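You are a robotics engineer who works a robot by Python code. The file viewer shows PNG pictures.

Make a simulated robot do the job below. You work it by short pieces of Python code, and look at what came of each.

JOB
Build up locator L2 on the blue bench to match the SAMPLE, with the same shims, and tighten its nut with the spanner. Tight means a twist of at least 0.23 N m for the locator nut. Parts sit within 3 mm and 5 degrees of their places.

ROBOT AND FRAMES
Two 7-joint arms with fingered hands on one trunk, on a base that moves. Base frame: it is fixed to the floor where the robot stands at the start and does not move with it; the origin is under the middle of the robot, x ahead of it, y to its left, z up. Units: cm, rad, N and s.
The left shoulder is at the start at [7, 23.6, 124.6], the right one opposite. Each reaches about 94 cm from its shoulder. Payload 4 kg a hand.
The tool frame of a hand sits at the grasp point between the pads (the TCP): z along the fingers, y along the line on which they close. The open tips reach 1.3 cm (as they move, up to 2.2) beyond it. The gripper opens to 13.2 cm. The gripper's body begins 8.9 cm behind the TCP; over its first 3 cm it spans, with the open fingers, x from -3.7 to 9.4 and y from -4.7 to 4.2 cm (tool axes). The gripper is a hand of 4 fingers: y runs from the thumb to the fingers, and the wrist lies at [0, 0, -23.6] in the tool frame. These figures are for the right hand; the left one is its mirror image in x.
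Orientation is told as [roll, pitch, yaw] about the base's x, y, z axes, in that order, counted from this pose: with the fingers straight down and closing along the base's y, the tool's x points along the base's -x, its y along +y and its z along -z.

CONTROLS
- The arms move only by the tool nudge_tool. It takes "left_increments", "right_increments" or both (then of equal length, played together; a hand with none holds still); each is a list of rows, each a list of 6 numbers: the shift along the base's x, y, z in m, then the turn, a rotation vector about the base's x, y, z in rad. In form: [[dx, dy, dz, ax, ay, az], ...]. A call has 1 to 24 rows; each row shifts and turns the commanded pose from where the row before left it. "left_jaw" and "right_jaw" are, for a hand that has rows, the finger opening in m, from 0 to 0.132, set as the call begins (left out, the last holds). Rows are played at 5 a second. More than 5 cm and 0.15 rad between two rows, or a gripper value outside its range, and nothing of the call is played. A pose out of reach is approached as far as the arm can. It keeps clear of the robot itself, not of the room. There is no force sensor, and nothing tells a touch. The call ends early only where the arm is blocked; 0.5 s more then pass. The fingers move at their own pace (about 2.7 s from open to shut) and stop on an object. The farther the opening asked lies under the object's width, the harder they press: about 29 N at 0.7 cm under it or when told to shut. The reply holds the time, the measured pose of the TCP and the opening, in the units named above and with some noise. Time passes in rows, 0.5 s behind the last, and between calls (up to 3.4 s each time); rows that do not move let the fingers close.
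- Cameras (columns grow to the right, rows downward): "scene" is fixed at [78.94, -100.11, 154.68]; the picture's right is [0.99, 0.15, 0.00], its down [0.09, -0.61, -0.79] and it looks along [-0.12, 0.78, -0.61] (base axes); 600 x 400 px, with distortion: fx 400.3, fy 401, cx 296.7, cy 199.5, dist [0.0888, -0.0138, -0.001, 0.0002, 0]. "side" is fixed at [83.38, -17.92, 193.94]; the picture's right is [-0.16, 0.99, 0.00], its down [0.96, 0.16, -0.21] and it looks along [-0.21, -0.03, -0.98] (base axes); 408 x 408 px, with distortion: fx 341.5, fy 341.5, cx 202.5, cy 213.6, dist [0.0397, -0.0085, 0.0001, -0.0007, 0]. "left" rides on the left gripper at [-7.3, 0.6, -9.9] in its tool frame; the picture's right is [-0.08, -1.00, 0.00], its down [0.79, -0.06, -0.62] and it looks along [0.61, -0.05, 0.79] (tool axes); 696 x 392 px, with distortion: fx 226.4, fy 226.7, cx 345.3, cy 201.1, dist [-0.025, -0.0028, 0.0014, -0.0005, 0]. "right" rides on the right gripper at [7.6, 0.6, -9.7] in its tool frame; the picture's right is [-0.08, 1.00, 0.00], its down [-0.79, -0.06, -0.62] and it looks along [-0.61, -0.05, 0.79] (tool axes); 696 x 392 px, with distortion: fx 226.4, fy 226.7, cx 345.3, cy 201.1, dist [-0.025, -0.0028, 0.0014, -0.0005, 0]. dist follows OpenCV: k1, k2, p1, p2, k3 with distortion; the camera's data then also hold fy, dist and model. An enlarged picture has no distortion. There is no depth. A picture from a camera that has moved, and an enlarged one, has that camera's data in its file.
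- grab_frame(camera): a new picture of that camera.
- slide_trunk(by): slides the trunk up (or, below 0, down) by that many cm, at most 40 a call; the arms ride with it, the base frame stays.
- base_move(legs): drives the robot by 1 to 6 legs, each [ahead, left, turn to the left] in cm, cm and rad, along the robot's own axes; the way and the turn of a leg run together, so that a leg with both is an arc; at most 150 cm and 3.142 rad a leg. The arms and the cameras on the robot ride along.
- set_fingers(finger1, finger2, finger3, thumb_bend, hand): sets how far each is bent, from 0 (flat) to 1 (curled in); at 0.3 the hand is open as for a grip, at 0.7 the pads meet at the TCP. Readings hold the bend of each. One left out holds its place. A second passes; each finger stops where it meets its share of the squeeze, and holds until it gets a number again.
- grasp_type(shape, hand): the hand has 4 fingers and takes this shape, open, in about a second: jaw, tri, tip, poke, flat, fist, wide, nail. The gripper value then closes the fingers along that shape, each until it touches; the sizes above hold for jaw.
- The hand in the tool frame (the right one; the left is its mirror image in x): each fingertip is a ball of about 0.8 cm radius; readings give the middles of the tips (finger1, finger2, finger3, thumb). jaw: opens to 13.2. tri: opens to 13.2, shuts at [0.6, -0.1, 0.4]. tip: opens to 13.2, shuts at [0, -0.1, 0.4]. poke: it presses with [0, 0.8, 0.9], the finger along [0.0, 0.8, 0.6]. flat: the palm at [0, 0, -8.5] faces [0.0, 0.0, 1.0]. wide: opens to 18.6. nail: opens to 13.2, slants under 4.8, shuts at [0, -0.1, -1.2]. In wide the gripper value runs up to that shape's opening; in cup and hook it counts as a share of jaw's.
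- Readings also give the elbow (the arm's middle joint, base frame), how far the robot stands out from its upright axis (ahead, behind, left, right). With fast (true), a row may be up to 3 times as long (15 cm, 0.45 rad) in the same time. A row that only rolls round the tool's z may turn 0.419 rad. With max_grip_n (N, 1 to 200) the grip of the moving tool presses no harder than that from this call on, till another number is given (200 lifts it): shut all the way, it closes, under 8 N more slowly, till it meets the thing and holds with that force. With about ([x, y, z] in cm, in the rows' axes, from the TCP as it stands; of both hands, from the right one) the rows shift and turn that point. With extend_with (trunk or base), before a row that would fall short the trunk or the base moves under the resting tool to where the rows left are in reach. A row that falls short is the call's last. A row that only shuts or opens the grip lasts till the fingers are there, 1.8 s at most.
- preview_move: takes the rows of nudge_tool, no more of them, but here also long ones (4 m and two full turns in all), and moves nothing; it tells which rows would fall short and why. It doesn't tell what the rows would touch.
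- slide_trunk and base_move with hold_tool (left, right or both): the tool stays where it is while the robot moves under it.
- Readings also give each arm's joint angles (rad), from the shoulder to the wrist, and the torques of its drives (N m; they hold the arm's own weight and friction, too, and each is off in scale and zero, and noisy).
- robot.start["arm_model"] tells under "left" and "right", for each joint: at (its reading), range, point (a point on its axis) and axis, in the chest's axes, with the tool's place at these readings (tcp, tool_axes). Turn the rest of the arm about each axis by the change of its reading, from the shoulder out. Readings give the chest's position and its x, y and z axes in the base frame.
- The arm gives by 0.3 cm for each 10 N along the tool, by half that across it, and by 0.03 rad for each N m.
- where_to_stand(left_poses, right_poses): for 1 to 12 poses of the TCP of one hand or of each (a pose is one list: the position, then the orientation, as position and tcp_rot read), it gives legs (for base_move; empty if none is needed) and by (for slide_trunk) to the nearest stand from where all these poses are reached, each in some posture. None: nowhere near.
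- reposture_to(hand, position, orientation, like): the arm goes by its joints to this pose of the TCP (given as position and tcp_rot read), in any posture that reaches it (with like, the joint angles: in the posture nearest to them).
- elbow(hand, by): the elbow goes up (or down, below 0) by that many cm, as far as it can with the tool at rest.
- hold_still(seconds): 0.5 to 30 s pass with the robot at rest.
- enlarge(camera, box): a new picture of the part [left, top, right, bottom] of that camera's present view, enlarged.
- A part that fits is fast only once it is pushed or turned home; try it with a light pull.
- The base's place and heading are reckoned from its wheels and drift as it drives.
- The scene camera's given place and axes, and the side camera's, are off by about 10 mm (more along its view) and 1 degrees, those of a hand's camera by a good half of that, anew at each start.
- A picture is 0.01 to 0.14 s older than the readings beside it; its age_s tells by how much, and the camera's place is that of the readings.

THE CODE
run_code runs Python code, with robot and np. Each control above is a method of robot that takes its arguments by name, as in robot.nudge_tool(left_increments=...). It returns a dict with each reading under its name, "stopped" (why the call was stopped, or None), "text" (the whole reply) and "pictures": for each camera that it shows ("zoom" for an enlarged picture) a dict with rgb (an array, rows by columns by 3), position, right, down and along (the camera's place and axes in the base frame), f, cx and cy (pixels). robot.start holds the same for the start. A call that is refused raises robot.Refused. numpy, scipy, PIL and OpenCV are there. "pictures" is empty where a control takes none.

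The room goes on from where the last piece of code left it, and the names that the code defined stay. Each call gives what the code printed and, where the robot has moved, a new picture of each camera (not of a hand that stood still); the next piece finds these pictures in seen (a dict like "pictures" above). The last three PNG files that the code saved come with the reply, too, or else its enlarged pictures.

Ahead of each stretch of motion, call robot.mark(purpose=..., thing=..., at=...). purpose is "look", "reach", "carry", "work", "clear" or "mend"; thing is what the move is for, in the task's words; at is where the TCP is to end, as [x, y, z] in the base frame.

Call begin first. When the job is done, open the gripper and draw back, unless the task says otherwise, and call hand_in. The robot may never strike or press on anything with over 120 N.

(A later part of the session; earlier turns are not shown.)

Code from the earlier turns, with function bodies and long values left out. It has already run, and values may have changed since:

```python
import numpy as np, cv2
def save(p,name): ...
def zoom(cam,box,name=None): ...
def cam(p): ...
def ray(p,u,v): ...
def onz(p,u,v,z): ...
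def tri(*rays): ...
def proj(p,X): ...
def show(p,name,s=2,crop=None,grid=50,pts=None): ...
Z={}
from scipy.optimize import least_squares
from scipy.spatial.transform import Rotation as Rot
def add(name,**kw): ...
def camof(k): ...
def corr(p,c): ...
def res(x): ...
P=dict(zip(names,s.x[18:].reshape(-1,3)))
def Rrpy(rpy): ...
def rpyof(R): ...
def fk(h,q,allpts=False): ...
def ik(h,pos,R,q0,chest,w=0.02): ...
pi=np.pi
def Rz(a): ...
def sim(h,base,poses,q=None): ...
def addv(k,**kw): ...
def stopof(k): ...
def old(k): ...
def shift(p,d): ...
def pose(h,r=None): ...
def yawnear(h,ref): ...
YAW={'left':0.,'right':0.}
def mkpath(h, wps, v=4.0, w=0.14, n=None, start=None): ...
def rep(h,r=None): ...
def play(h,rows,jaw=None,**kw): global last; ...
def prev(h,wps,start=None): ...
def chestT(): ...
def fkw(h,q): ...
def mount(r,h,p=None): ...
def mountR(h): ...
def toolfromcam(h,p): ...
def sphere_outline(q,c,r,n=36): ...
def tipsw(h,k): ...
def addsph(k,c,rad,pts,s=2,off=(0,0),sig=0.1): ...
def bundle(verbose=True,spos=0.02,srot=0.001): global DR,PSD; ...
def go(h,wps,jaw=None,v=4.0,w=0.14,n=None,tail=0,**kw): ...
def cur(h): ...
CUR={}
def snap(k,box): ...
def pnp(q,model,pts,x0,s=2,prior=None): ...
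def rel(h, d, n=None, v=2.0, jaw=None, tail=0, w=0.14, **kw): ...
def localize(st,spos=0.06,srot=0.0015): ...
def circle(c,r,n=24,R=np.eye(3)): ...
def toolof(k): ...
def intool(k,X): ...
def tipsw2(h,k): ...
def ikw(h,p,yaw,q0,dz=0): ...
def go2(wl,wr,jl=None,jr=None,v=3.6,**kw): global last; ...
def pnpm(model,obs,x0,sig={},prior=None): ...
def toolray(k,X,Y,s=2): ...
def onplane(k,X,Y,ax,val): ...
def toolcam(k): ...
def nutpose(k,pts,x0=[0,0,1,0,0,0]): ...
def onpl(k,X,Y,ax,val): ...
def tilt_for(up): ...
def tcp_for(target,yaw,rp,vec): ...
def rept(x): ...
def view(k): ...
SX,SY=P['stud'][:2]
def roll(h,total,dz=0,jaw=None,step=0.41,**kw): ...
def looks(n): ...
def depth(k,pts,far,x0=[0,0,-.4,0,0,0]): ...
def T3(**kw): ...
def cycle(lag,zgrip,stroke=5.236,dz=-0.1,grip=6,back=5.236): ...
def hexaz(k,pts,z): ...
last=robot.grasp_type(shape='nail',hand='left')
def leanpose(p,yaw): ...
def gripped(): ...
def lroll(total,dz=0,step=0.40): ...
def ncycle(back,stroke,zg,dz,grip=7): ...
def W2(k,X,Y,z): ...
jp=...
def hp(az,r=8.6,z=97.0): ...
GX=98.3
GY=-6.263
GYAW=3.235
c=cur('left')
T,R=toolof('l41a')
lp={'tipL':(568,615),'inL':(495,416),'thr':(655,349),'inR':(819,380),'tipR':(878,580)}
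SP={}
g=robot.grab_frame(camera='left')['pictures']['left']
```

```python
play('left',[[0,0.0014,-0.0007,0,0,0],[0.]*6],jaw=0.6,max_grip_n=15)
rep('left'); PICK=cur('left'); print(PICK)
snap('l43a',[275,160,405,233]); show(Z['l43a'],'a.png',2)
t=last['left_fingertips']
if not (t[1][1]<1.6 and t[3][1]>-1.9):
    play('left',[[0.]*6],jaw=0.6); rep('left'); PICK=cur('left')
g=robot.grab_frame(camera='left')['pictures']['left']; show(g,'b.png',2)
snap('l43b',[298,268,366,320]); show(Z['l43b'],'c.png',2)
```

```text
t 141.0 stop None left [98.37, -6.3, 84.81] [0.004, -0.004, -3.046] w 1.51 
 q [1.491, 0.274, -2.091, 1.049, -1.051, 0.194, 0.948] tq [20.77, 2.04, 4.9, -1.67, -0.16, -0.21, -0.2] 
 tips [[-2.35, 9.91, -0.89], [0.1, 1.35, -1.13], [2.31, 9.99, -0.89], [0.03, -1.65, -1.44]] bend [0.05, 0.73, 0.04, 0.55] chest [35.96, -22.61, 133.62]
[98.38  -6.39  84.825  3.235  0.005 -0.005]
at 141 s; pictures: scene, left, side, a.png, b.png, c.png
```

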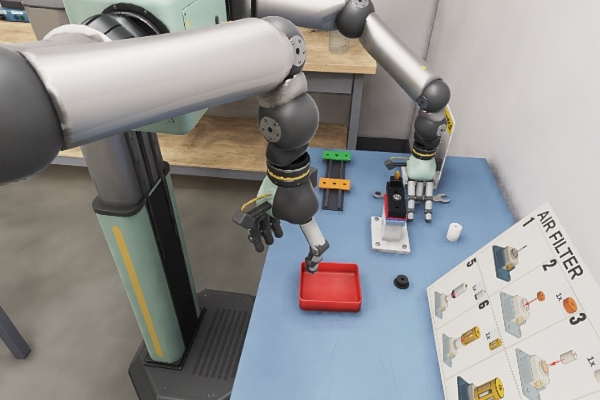

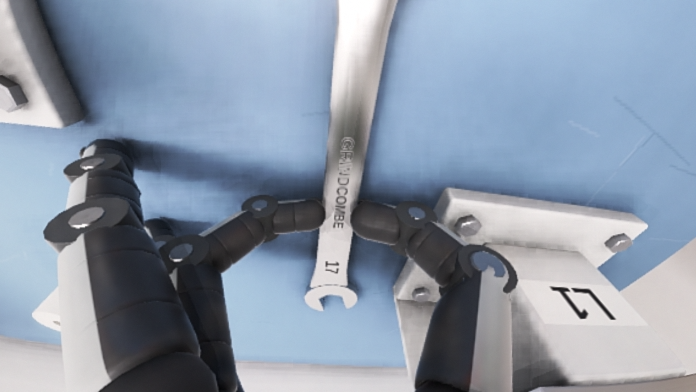

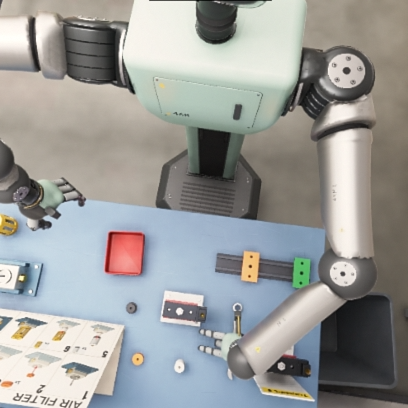

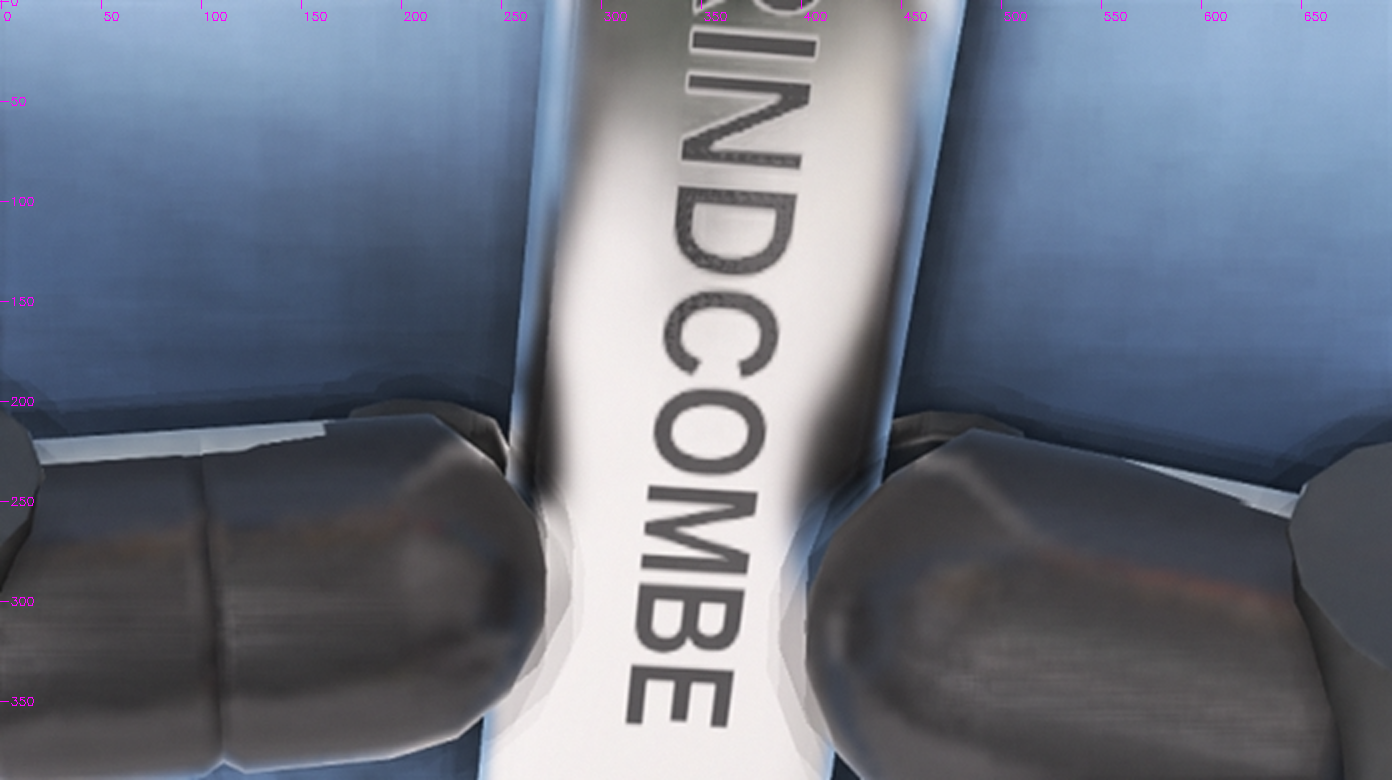

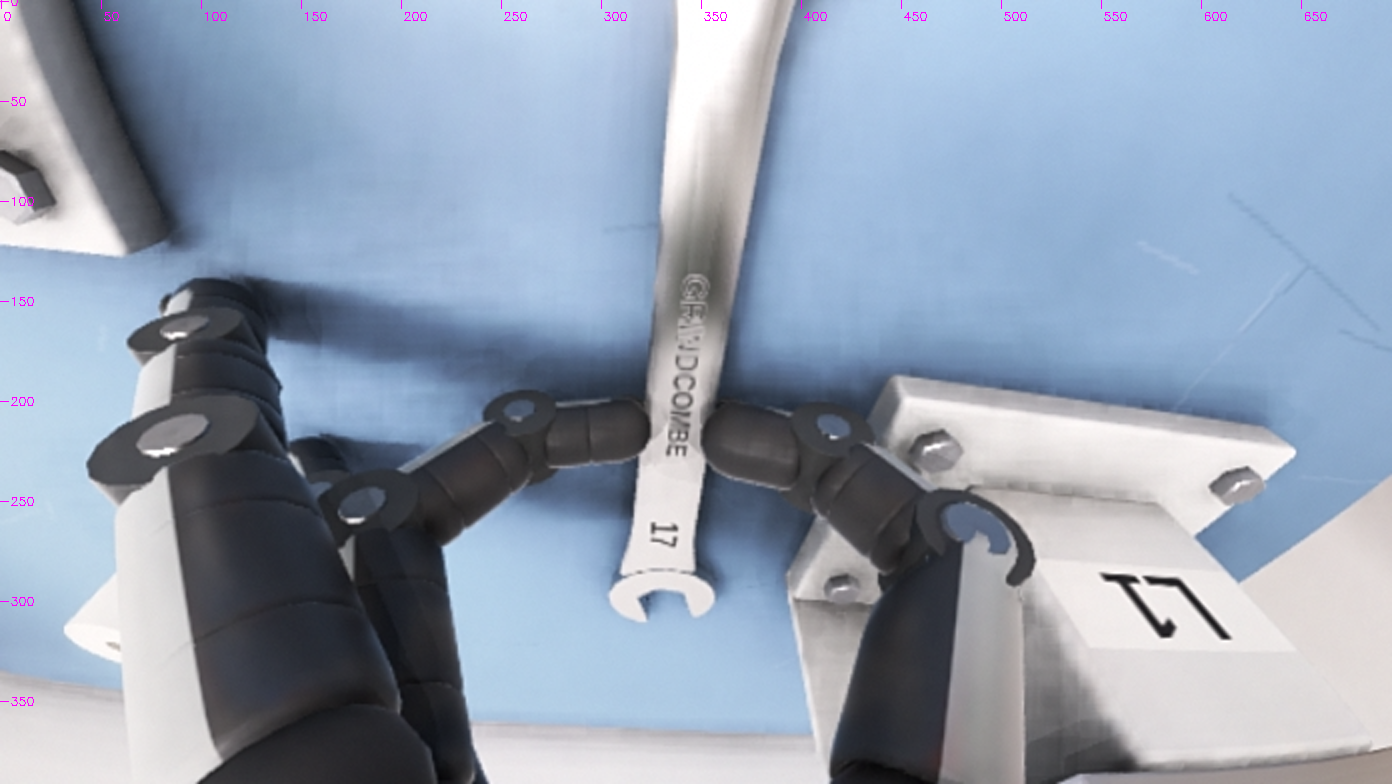

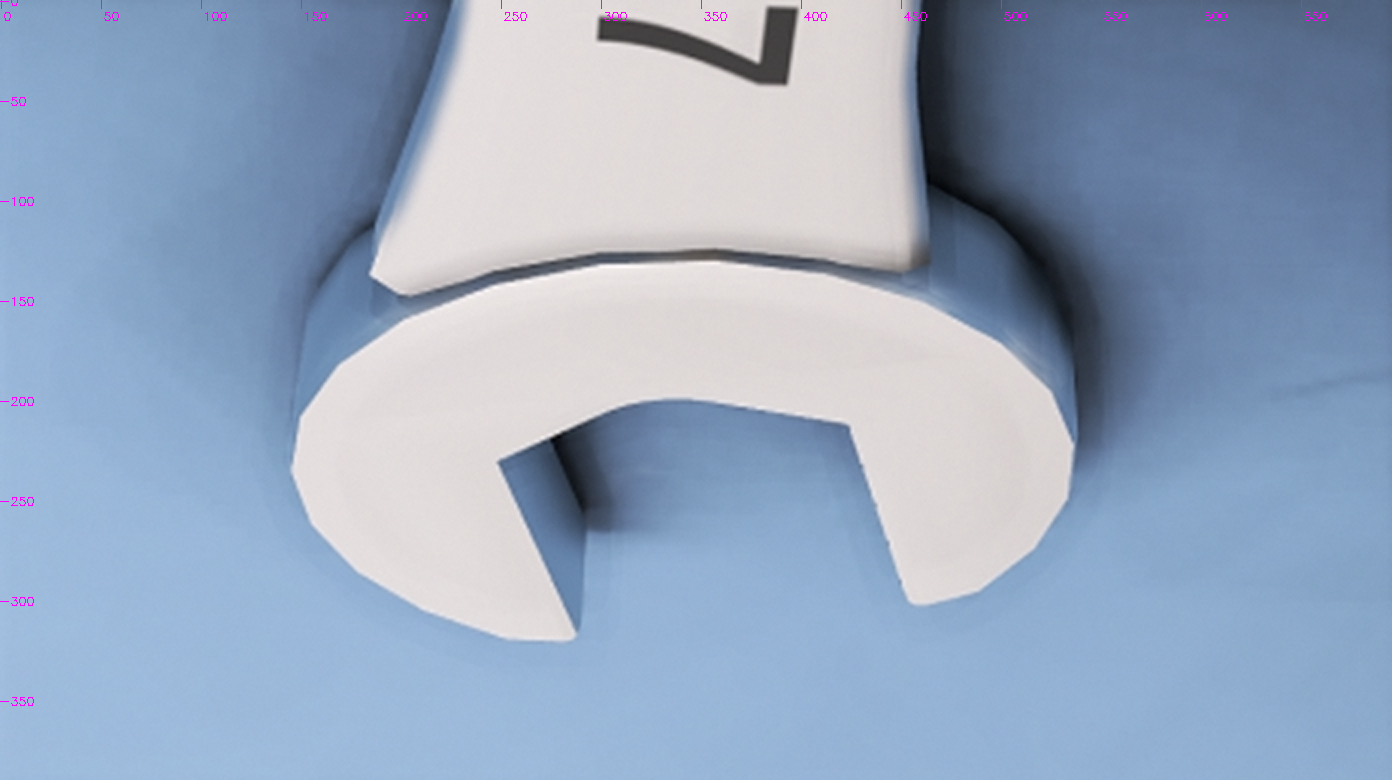

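```python
robot.mark(purpose='carry',thing='spanner',at=[84.0,-27.7,96.8])
play('left',[[0,0,0.004,0,0,0],[0,0,0.008,0,0,0],[0,0,0.008,0,0,0],[0,0,0.008,0,0,0],[0,0,0.005,0,0,0]])
rep('left'); print(cur('left'))
snap('l44a',[275,160,405,233]); show(Z['l44a'],'a.png',2)
Z['sc44']=zoom('scene',[365,165,465,232]); show(Z['sc44'],'b.png',2)
snap('l44b',[298,268,366,320]); show(Z['l44b'],'c.png',2)
```

```text
t 142.5 stop None left [98.46, -6.09, 88.12] [0.002, -0.004, -3.046] w 0.94 
 q [1.546, 0.307, -2.063, 1.114, -1.103, 0.194, 0.962] tq [21.97, 1.01, 6.8, -2.24, 0.01, -0.05, -0.18] 
 tips [[-2.34, 9.17, -0.44], [-0.06, 1.36, -1.01], [2.31, 9.27, -0.26], [0.14, -1.39, -1.14]] bend [0.12, 0.72, 0.12, 0.56] chest [35.96, -22.55, 133.67]
[98.448 -6.131 88.084  3.236  0.003 -0.004]
at 142 s; pictures: scene, left, side, a.png, b.png, c.png
```

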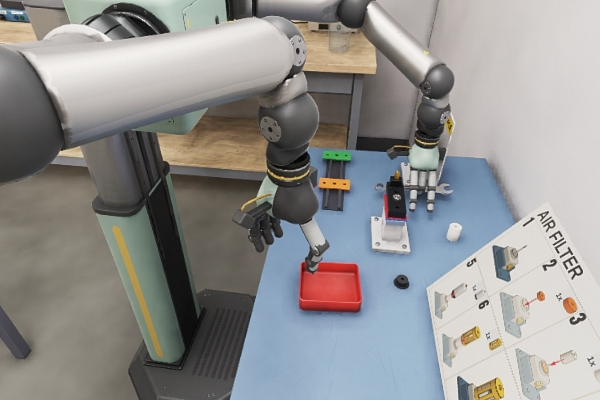

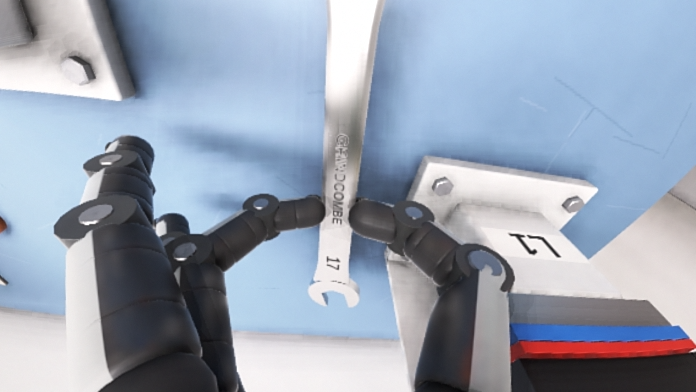

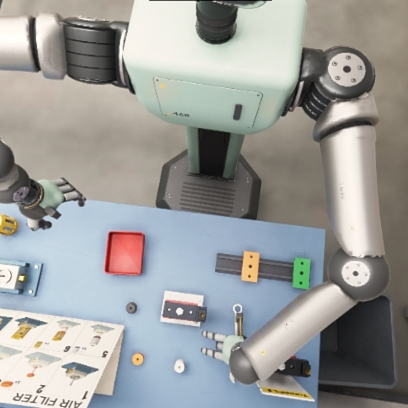

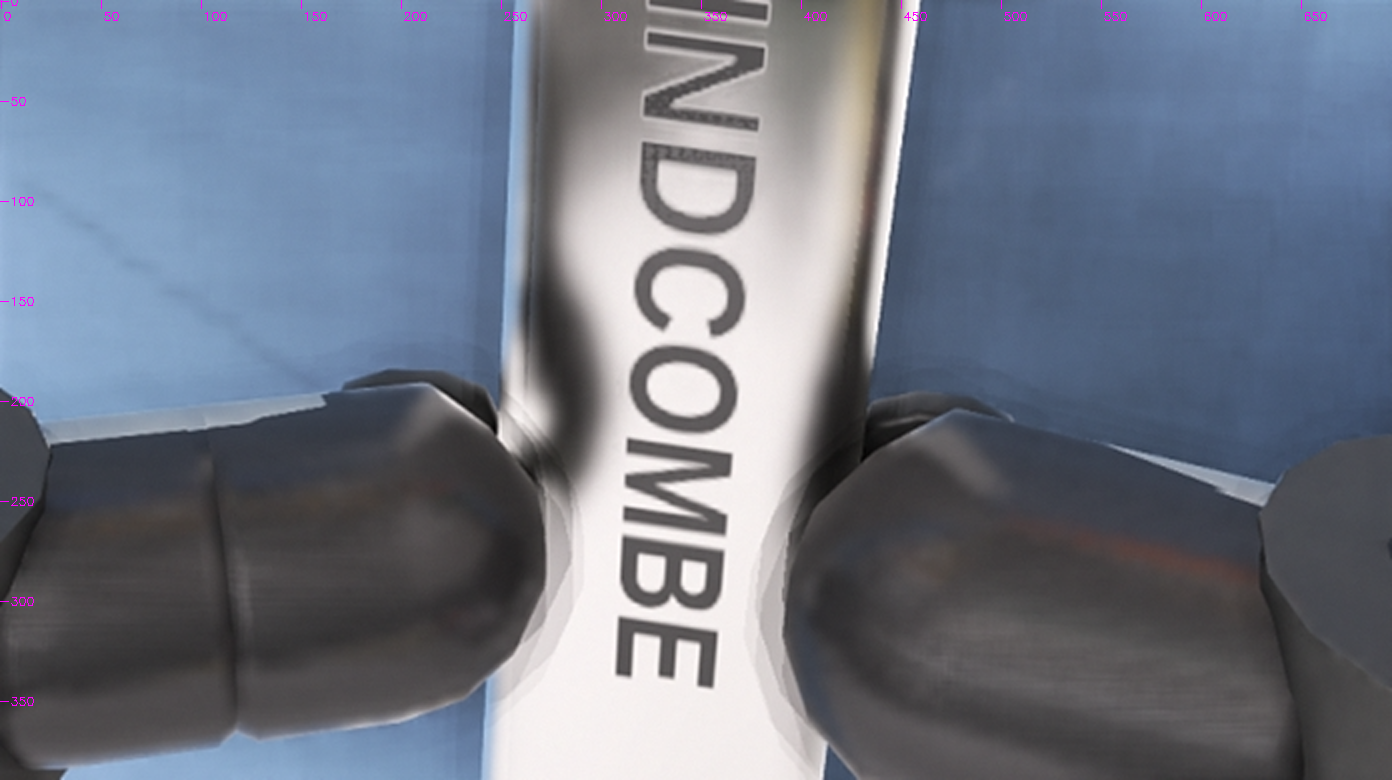

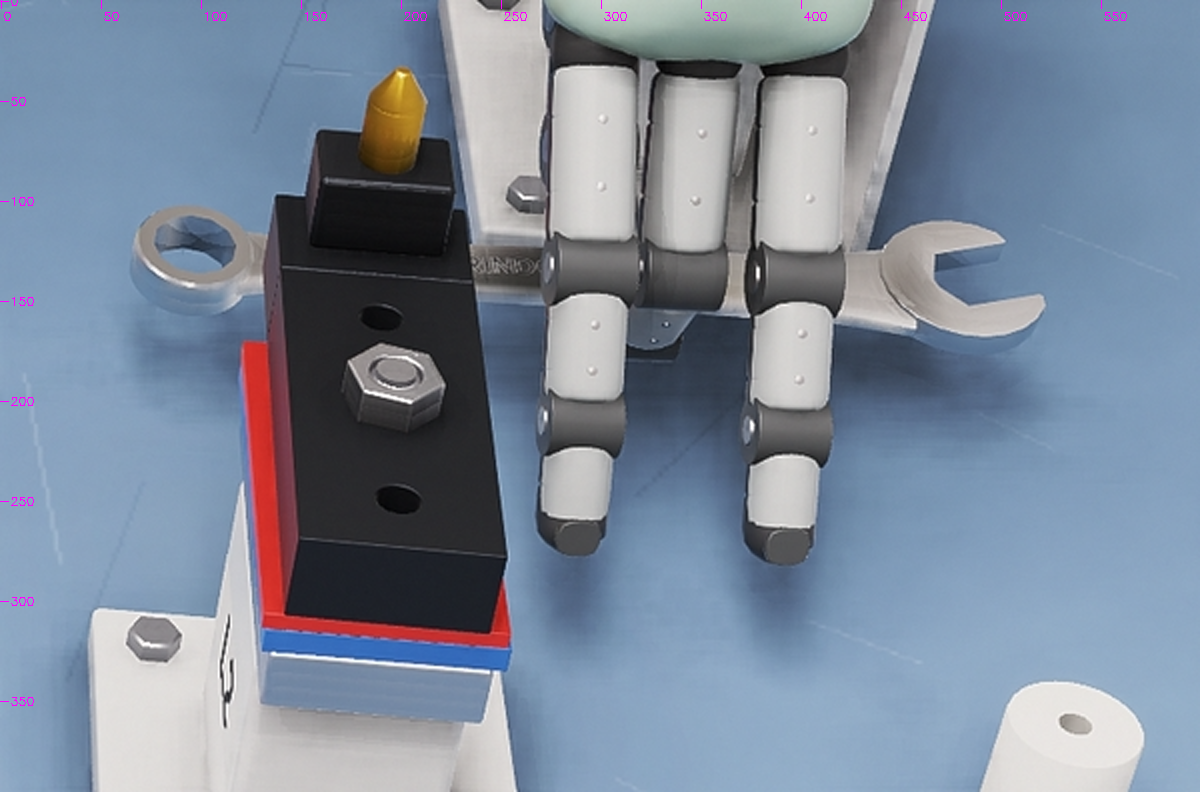

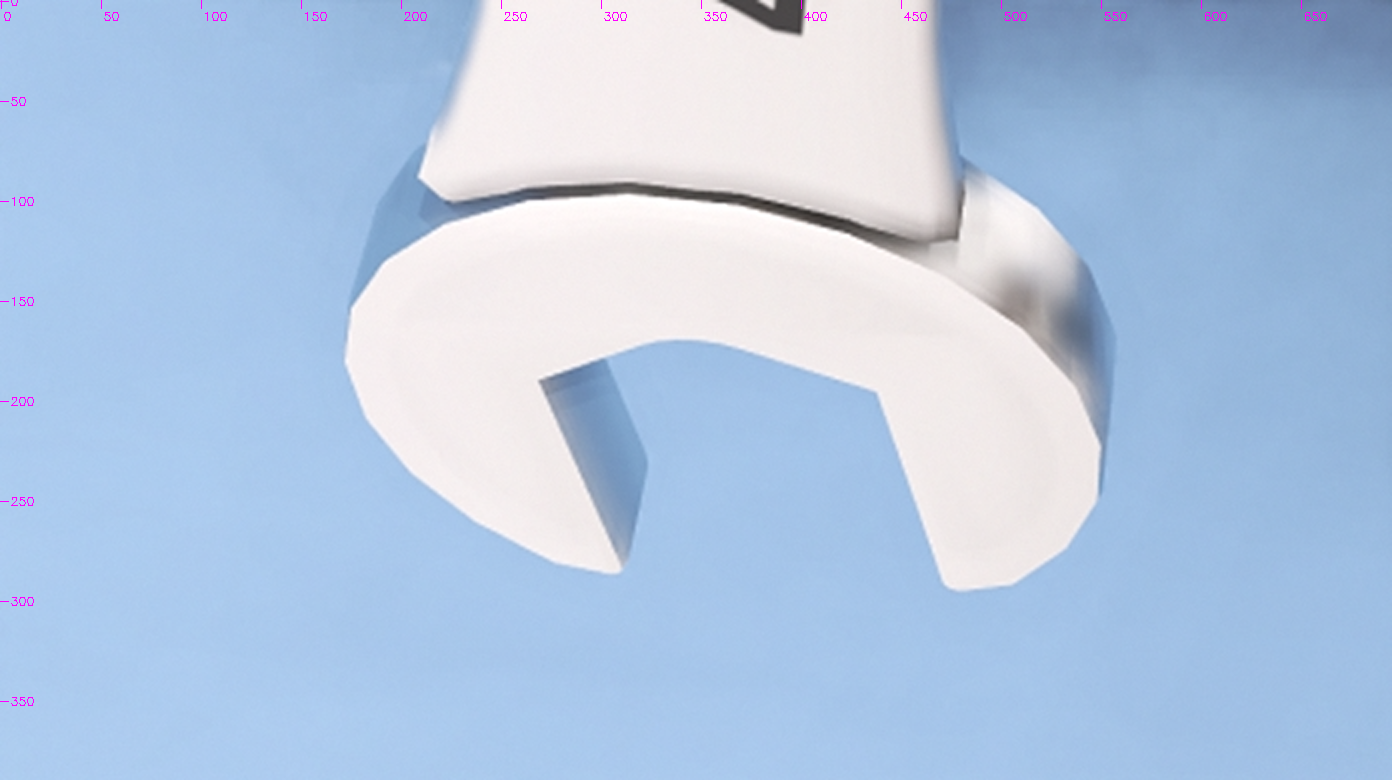

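```python
localize_ok=None
for n,a,b in [('E0',(644,711),(372,463)),('E1',(745,715),(390,464))]:
    print(n,T3(l42a=a,si39a=b))
for n,a,b in [('E0',(658,374),(372,463)),('E1',(679,377),(390,464))]:
    print(n,T3(l41a=a,si39a=b))
show(Z['si39a'],'a.png',6,crop=(160,140,220,240))
Z['si44']=zoom('side',[215,290,265,340]); show(Z['si44'],'b.png',2)
snap('l44c',[290,0,410,150]); show(Z['l44c'],'c.png',2)
```

```text
E0 (array([99.343, -6.424, 85.922]), [0.009387729342300737, 0.00938772934230298])
E1 (array([99.29 , -5.899, 85.919]), [0.04132495049433536, 0.04132495049433296])
E0 (array([99.378, -6.396, 85.681]), [0.007408375499878774, 0.007408375499879065])
E1 (array([99.305, -5.88 , 85.788]), [0.0369948084028534, 0.036994808402853685])
at 142 s; pictures: a.png, b.png, c.png
```

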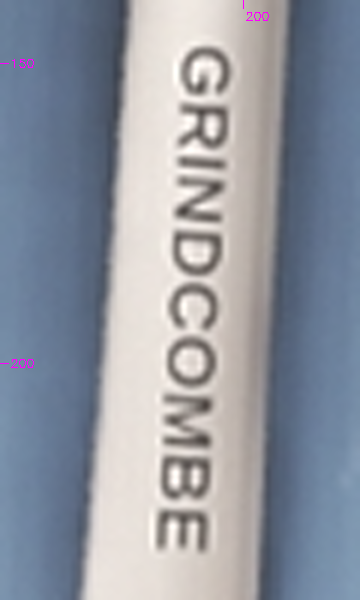

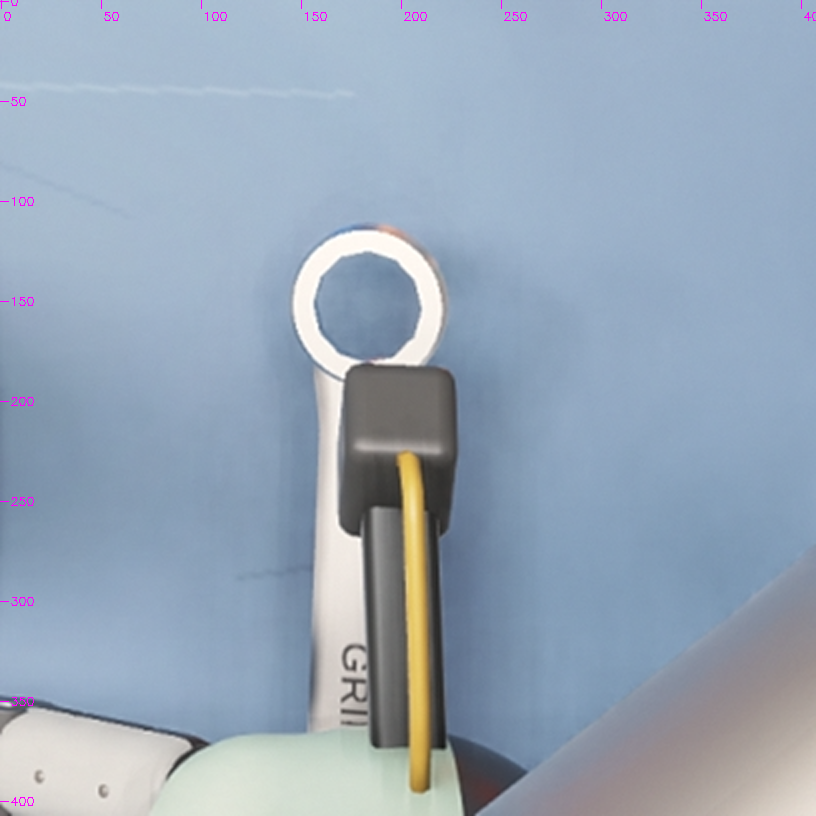

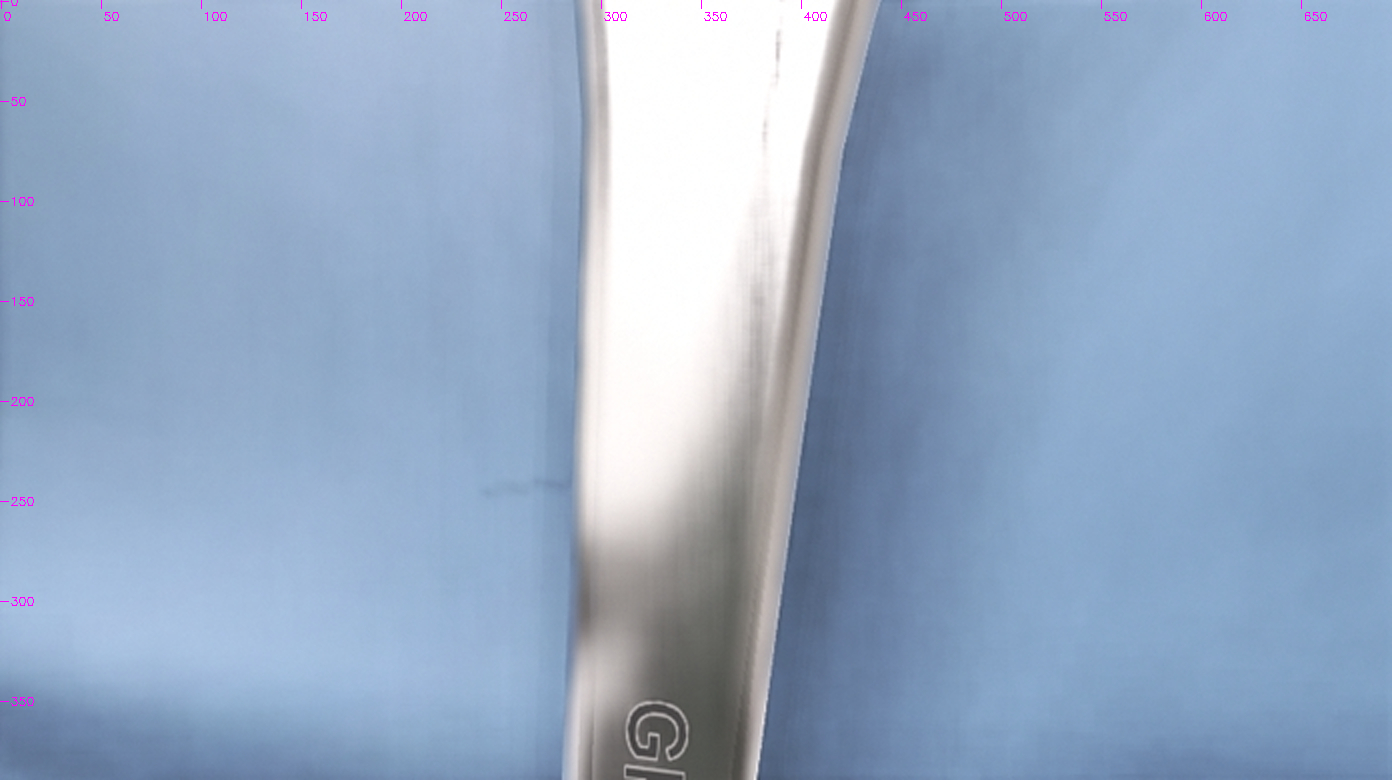

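```python
HP={n:SP[n][0].copy() for n in SP}
for n in HP: HP[n][2]=85.66-0.012*(HP[n][0]-106.5)
HP['tipLb']=np.array([HP['tipL'][0],HP['tipL'][1],85.01])
# spanner frame: origin = seat of the nut's middle, on the head's underside; x along the jaw
dj=(HP['tipL']-HP['inL'])+(HP['tipR']-HP['inR']); aj=np.arctan2(dj[1],dj[0])
mid=(HP['inL']+HP['inR'])/2; O=mid+0.49*np.array([np.cos(aj),np.sin(aj),0]); O[2]=85.025
RS=Rot.from_euler('xyz',[0,0.012,0.061]).as_matrix()@Rz(aj-0.061)[:3,:3]
print('aj',aj,'O',O,'gap',np.cross(HP['inR']-HP['inL'],[np.cos(aj),np.sin(aj),0])[2],np.cross(HP['tipR']-HP['tipL'],[np.cos(aj),np.sin(aj),0])[2])
SM={n:RS.T@(HP[n]-O) for n in HP}; SM['ring']=RS.T@(P['ring']-O)
o43={'tipL':(577,636),'inL':(497,461),'thr':(676,398),'inR':(850,425),'tipR':(910,601),'tipLb':(586,518)}
e0=Rot.from_matrix(RS).as_euler('xyz')
x43=pnpm(SM,{'l43b':o43},np.r_[O,e0],prior=np.array([1,1,1,.003,.003,.05]))
R43=Rot.from_euler('xyz',x43[3:]).as_matrix()
for n,uv in dict(E0=(625,722),E1=(728,727),N0=(681,160),N1=(801,169)).items():
    o,d=ray(view('l43a'),(uv[0]+.5)/2-.5,(uv[1]+.5)/2-.5); o=R43.T@(o-x43[:3]); d=R43.T@d
    SM[n]=o+d*(0.315+0.26-o[2])/d[2]
print({n:np.round(v,3) for n,v in SM.items()})
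def spose(obs,x0=None):
    # spanner pose in the tool-riding frame (yaw 0 axes), hand camera only
    V={k:toolcam(k) for k in obs}
    def f(x):
        R=Rot.from_euler('xyz',x[3:]).as_matrix(); r=[]
        for k,pts in obs.items():
            M=np.array([SM[n] for n in pts]); uv=(np.array(list(pts.values()),float)+.5)/2-.5
            r.append(((proj(V[k],M@R.T+x[:3])-uv)/.8).ravel())
        return np.concatenate(r)
    sol=least_squares(f,np.array([-8.5,-.3,.2,0,0,pi+.25]) if x0 is None else x0); sd=np.sqrt(np.diag(np.linalg.pinv(sol.jac.T@sol.jac)))
    R=Rot.from_euler('xyz',sol.x[3:]).as_matrix()
    print(' spose',sol.x,'sd',sd,'maxres',np.abs(sol.fun).max(),'up',R[:,2]); return sol.x
s43=spose({'l43b':o43,'l43a':dict(E0=(625,722),E1=(728,727),N0=(681,160),N1=(801,169))})
o44={'tipL':(623,570),'inL':(538,380),'thr':(686,339),'inR':(878,392),'tipR':(945,585),'tipLb':(649,462)}
s44=spose({'l44b':o44,'l44a':dict(E0=(615,676),E1=(714,689),N0=(643,119),N1=(759,132))})
x44=pnpm(SM,{'l44b':o44,'l44a':dict(E0=(615,676),E1=(714,689),N0=(643,119),N1=(759,132)),'si44':dict(ring=(735/2,611/2)),'sc44':dict(ring=(194,245),tipL=(1045,295),tipR=(1005,239))},np.r_[O+[0,0,3.3],e0],sig={'si44':3,'sc44':3})
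print('ring tri',T3(si44=(367.5,305.5),sc44=(194,245)))
R=Rot.from_euler('xyz',s44[3:]).as_matrix(); c=CUR['l44b']; RW=Rot.from_euler('xyz',[c[4],c[5],c[3]]).as_matrix()
print('ring from hand',c[:3]+RW@(s44[:3]+R@SM['ring']))
```

```text
aj 0.3418304062571962 O [106.969  -5.373  85.025] gap -1.7561884430617107 -1.7884931413535452
 pnp [107.15   -5.348  85.041  -0.003   0.016   0.339] sd [0.058 0.008 0.031 0.002 0.002 0.003] maxres 3.2694188929463053
{'tipL': array([ 1.365, -0.892,  0.629]), 'inL': array([-0.504, -0.876,  0.629]), 'thr': array([-0.905,  0.068,  0.629]), 'inR': array([-0.491,  0.88 ,  0.63 ]), 'tipR': array([1.377, 0.896, 0.63 ]), 'tipLb': array([ 1.372, -0.894,  0.004]), 'ring': array([-17.875,   4.748,   0.827]), 'E0': array([-7.549,  1.569,  0.575]), 'E1': array([-7.426,  2.071,  0.575]), 'N0': array([-10.755,   2.42 ,   0.575]), 'N1': array([-10.629,   2.905,   0.575])}
 spose [-8.814 -0.21   0.264 -0.011  0.014  3.387] sd [0.027 0.004 0.014 0.004 0.002 0.   ] maxres 2.7483142293269935 up [-0.011 -0.014  1.   ]
 spose [-8.843 -0.469 -0.024  0.153 -0.031  3.414] sd [0.027 0.004 0.015 0.004 0.002 0.001] maxres 8.61129202119308 up [-0.012  0.155  0.988]
 pnp [107.195  -4.835  88.031   0.152  -0.025   0.367] sd [0.022 0.005 0.012 0.004 0.002 0.   ] maxres 9.839014206528825
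ring tri (array([88.679, -7.153, 89.091]), [0.008270139922737786, 0.008270139922708484])
ring from hand [88.851 -6.992 89.087]
at 142 s; pictures: none, as the robot has not moved
```

```python
NAZ=0.811
def handfor(Ow,az,s,rp=(0,0)):
    Rs=Rot.from_euler('xyz',s[3:]).as_matrix(); Rt=Rot.from_euler('xyz',[rp[0],rp[1],0]).as_matrix()
    j=(Rt@Rs)[:,0]; yaw=az-np.arctan2(j[1],j[0]); yaw=yaw+2*pi*round((YAW['left']-yaw)/(2*pi))
    T=np.array(Ow)-Rot.from_euler('xyz',[rp[0],rp[1],yaw]).as_matrix()@s[:3]
    return [*T,yaw,rp[0],rp[1]]
ej=np.array([np.cos(NAZ),np.sin(NAZ),0]); el=np.array([-np.sin(NAZ),np.cos(NAZ),0])
NC=np.array([SX,SY,97.77])
H=handfor(NC-0.4*ej-0.15*el+[0,0,0.9],NAZ,s44); print(np.round(H,3))
robot.mark(purpose='carry',thing='spanner',at=[float(H[0]),float(H[1]),96.9])
wps=[[98.35,-6.4,97,3.235],[96,-9.6,103.2,3.27],[88.5,-21,104,3.55],[H[0]+.3,H[1]+.4,101.8,H[3]],H]
go('left',wps,v=2.8,w=0.1)
snap('l45a',[275,160,405,233]); snap('l45b',[290,255,380,320]); show(Z['l45b'],'a.png',2)
Z['sc45']=zoom('scene',[360,165,420,205]); show(Z['sc45'],'b.png',2)
Z['si45']=zoom('side',[155,280,205,330]); show(Z['si45'],'c.png',2)
```

```text
[ 83.833 -28.639  98.694   3.68    0.      0.   ]
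t 146.4 stop None left [83.79, -28.8, 98.5] [-0.002, 0.002, -2.604] w 0.92 
 q [1.794, -0.016, -1.963, 1.569, -1.175, 0.218, 2.129] tq [18.26, 3.12, 7.56, -2.62, 0.21, -0.27, -0.25] 
 tips [[-2.29, 7.79, 0.37], [-0.06, 1.36, -1.01], [2.33, 7.84, 0.43], [0.14, -1.39, -1.14]] bend [0.27, 0.72, 0.26, 0.57] chest [35.92, -22.63, 133.43]
 cam pose [ 83.723 -28.839  98.502   3.678  -0.002   0.002] err [-0.11  -0.2   -0.192 -0.002 -0.002  0.002]
at 146 s; pictures: scene, left, side, a.png, b.png, c.png
```

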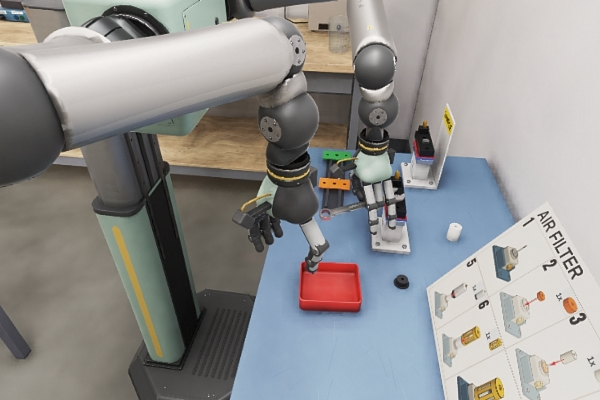

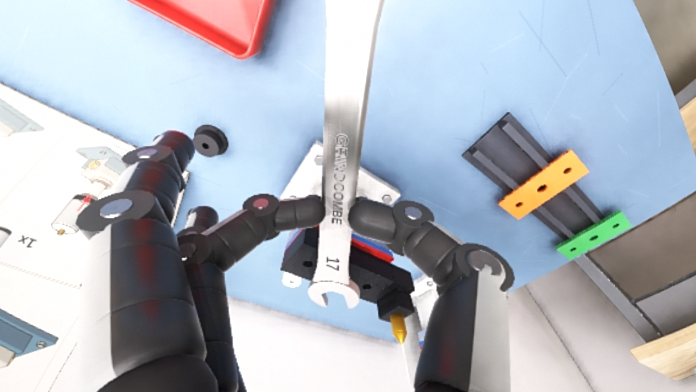

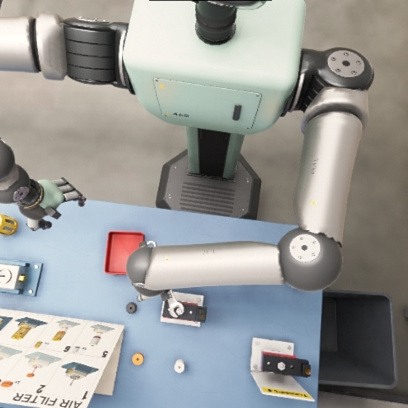

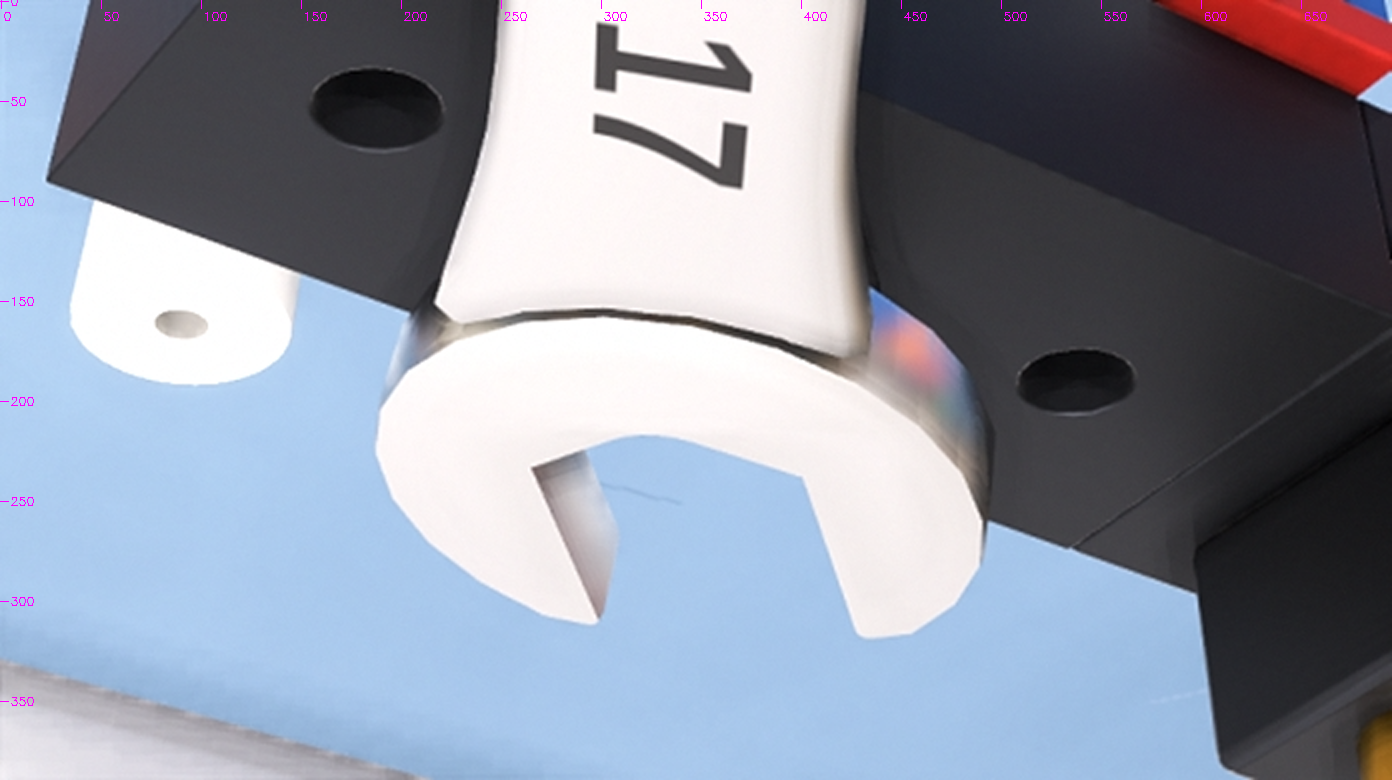

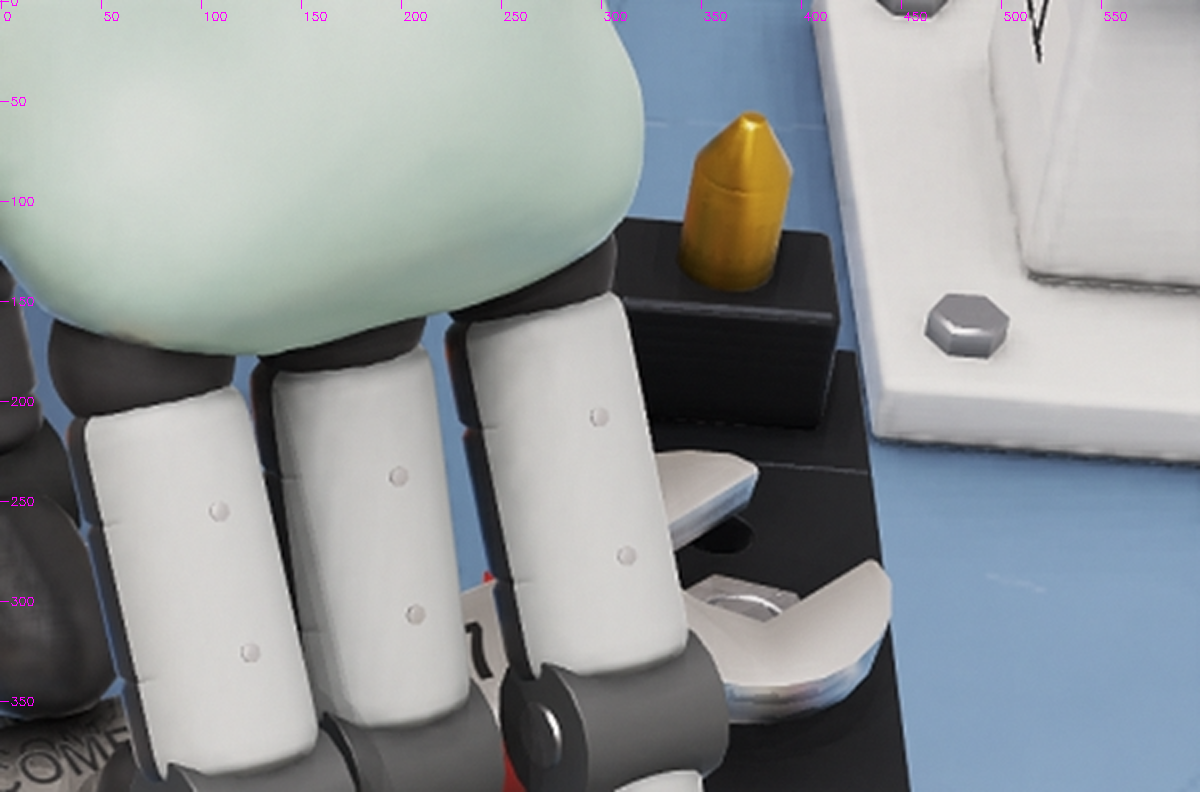

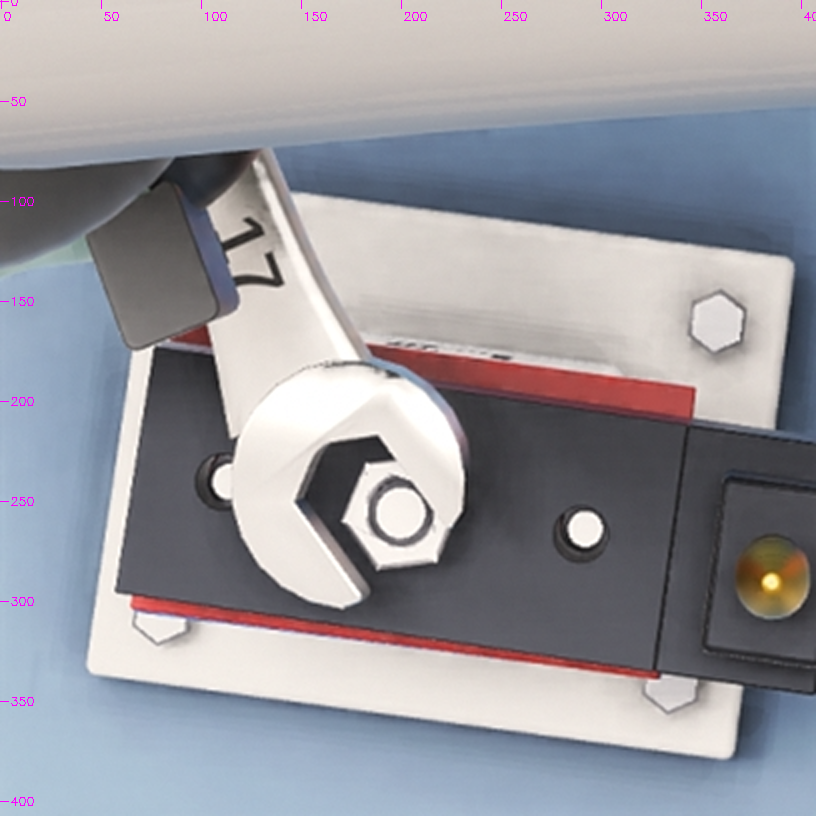

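```python
SB=[166,298,190,322]
Z['si45b']=zoom('side',SB); show(Z['si45b'],'a.png',2)
snap('l45c',[298,268,366,320]); show(Z['l45c'],'b.png',2)
show(Z['l45a'],'c.png',2)
```

```text
at 146 s; pictures: a.png, b.png, c.png
```

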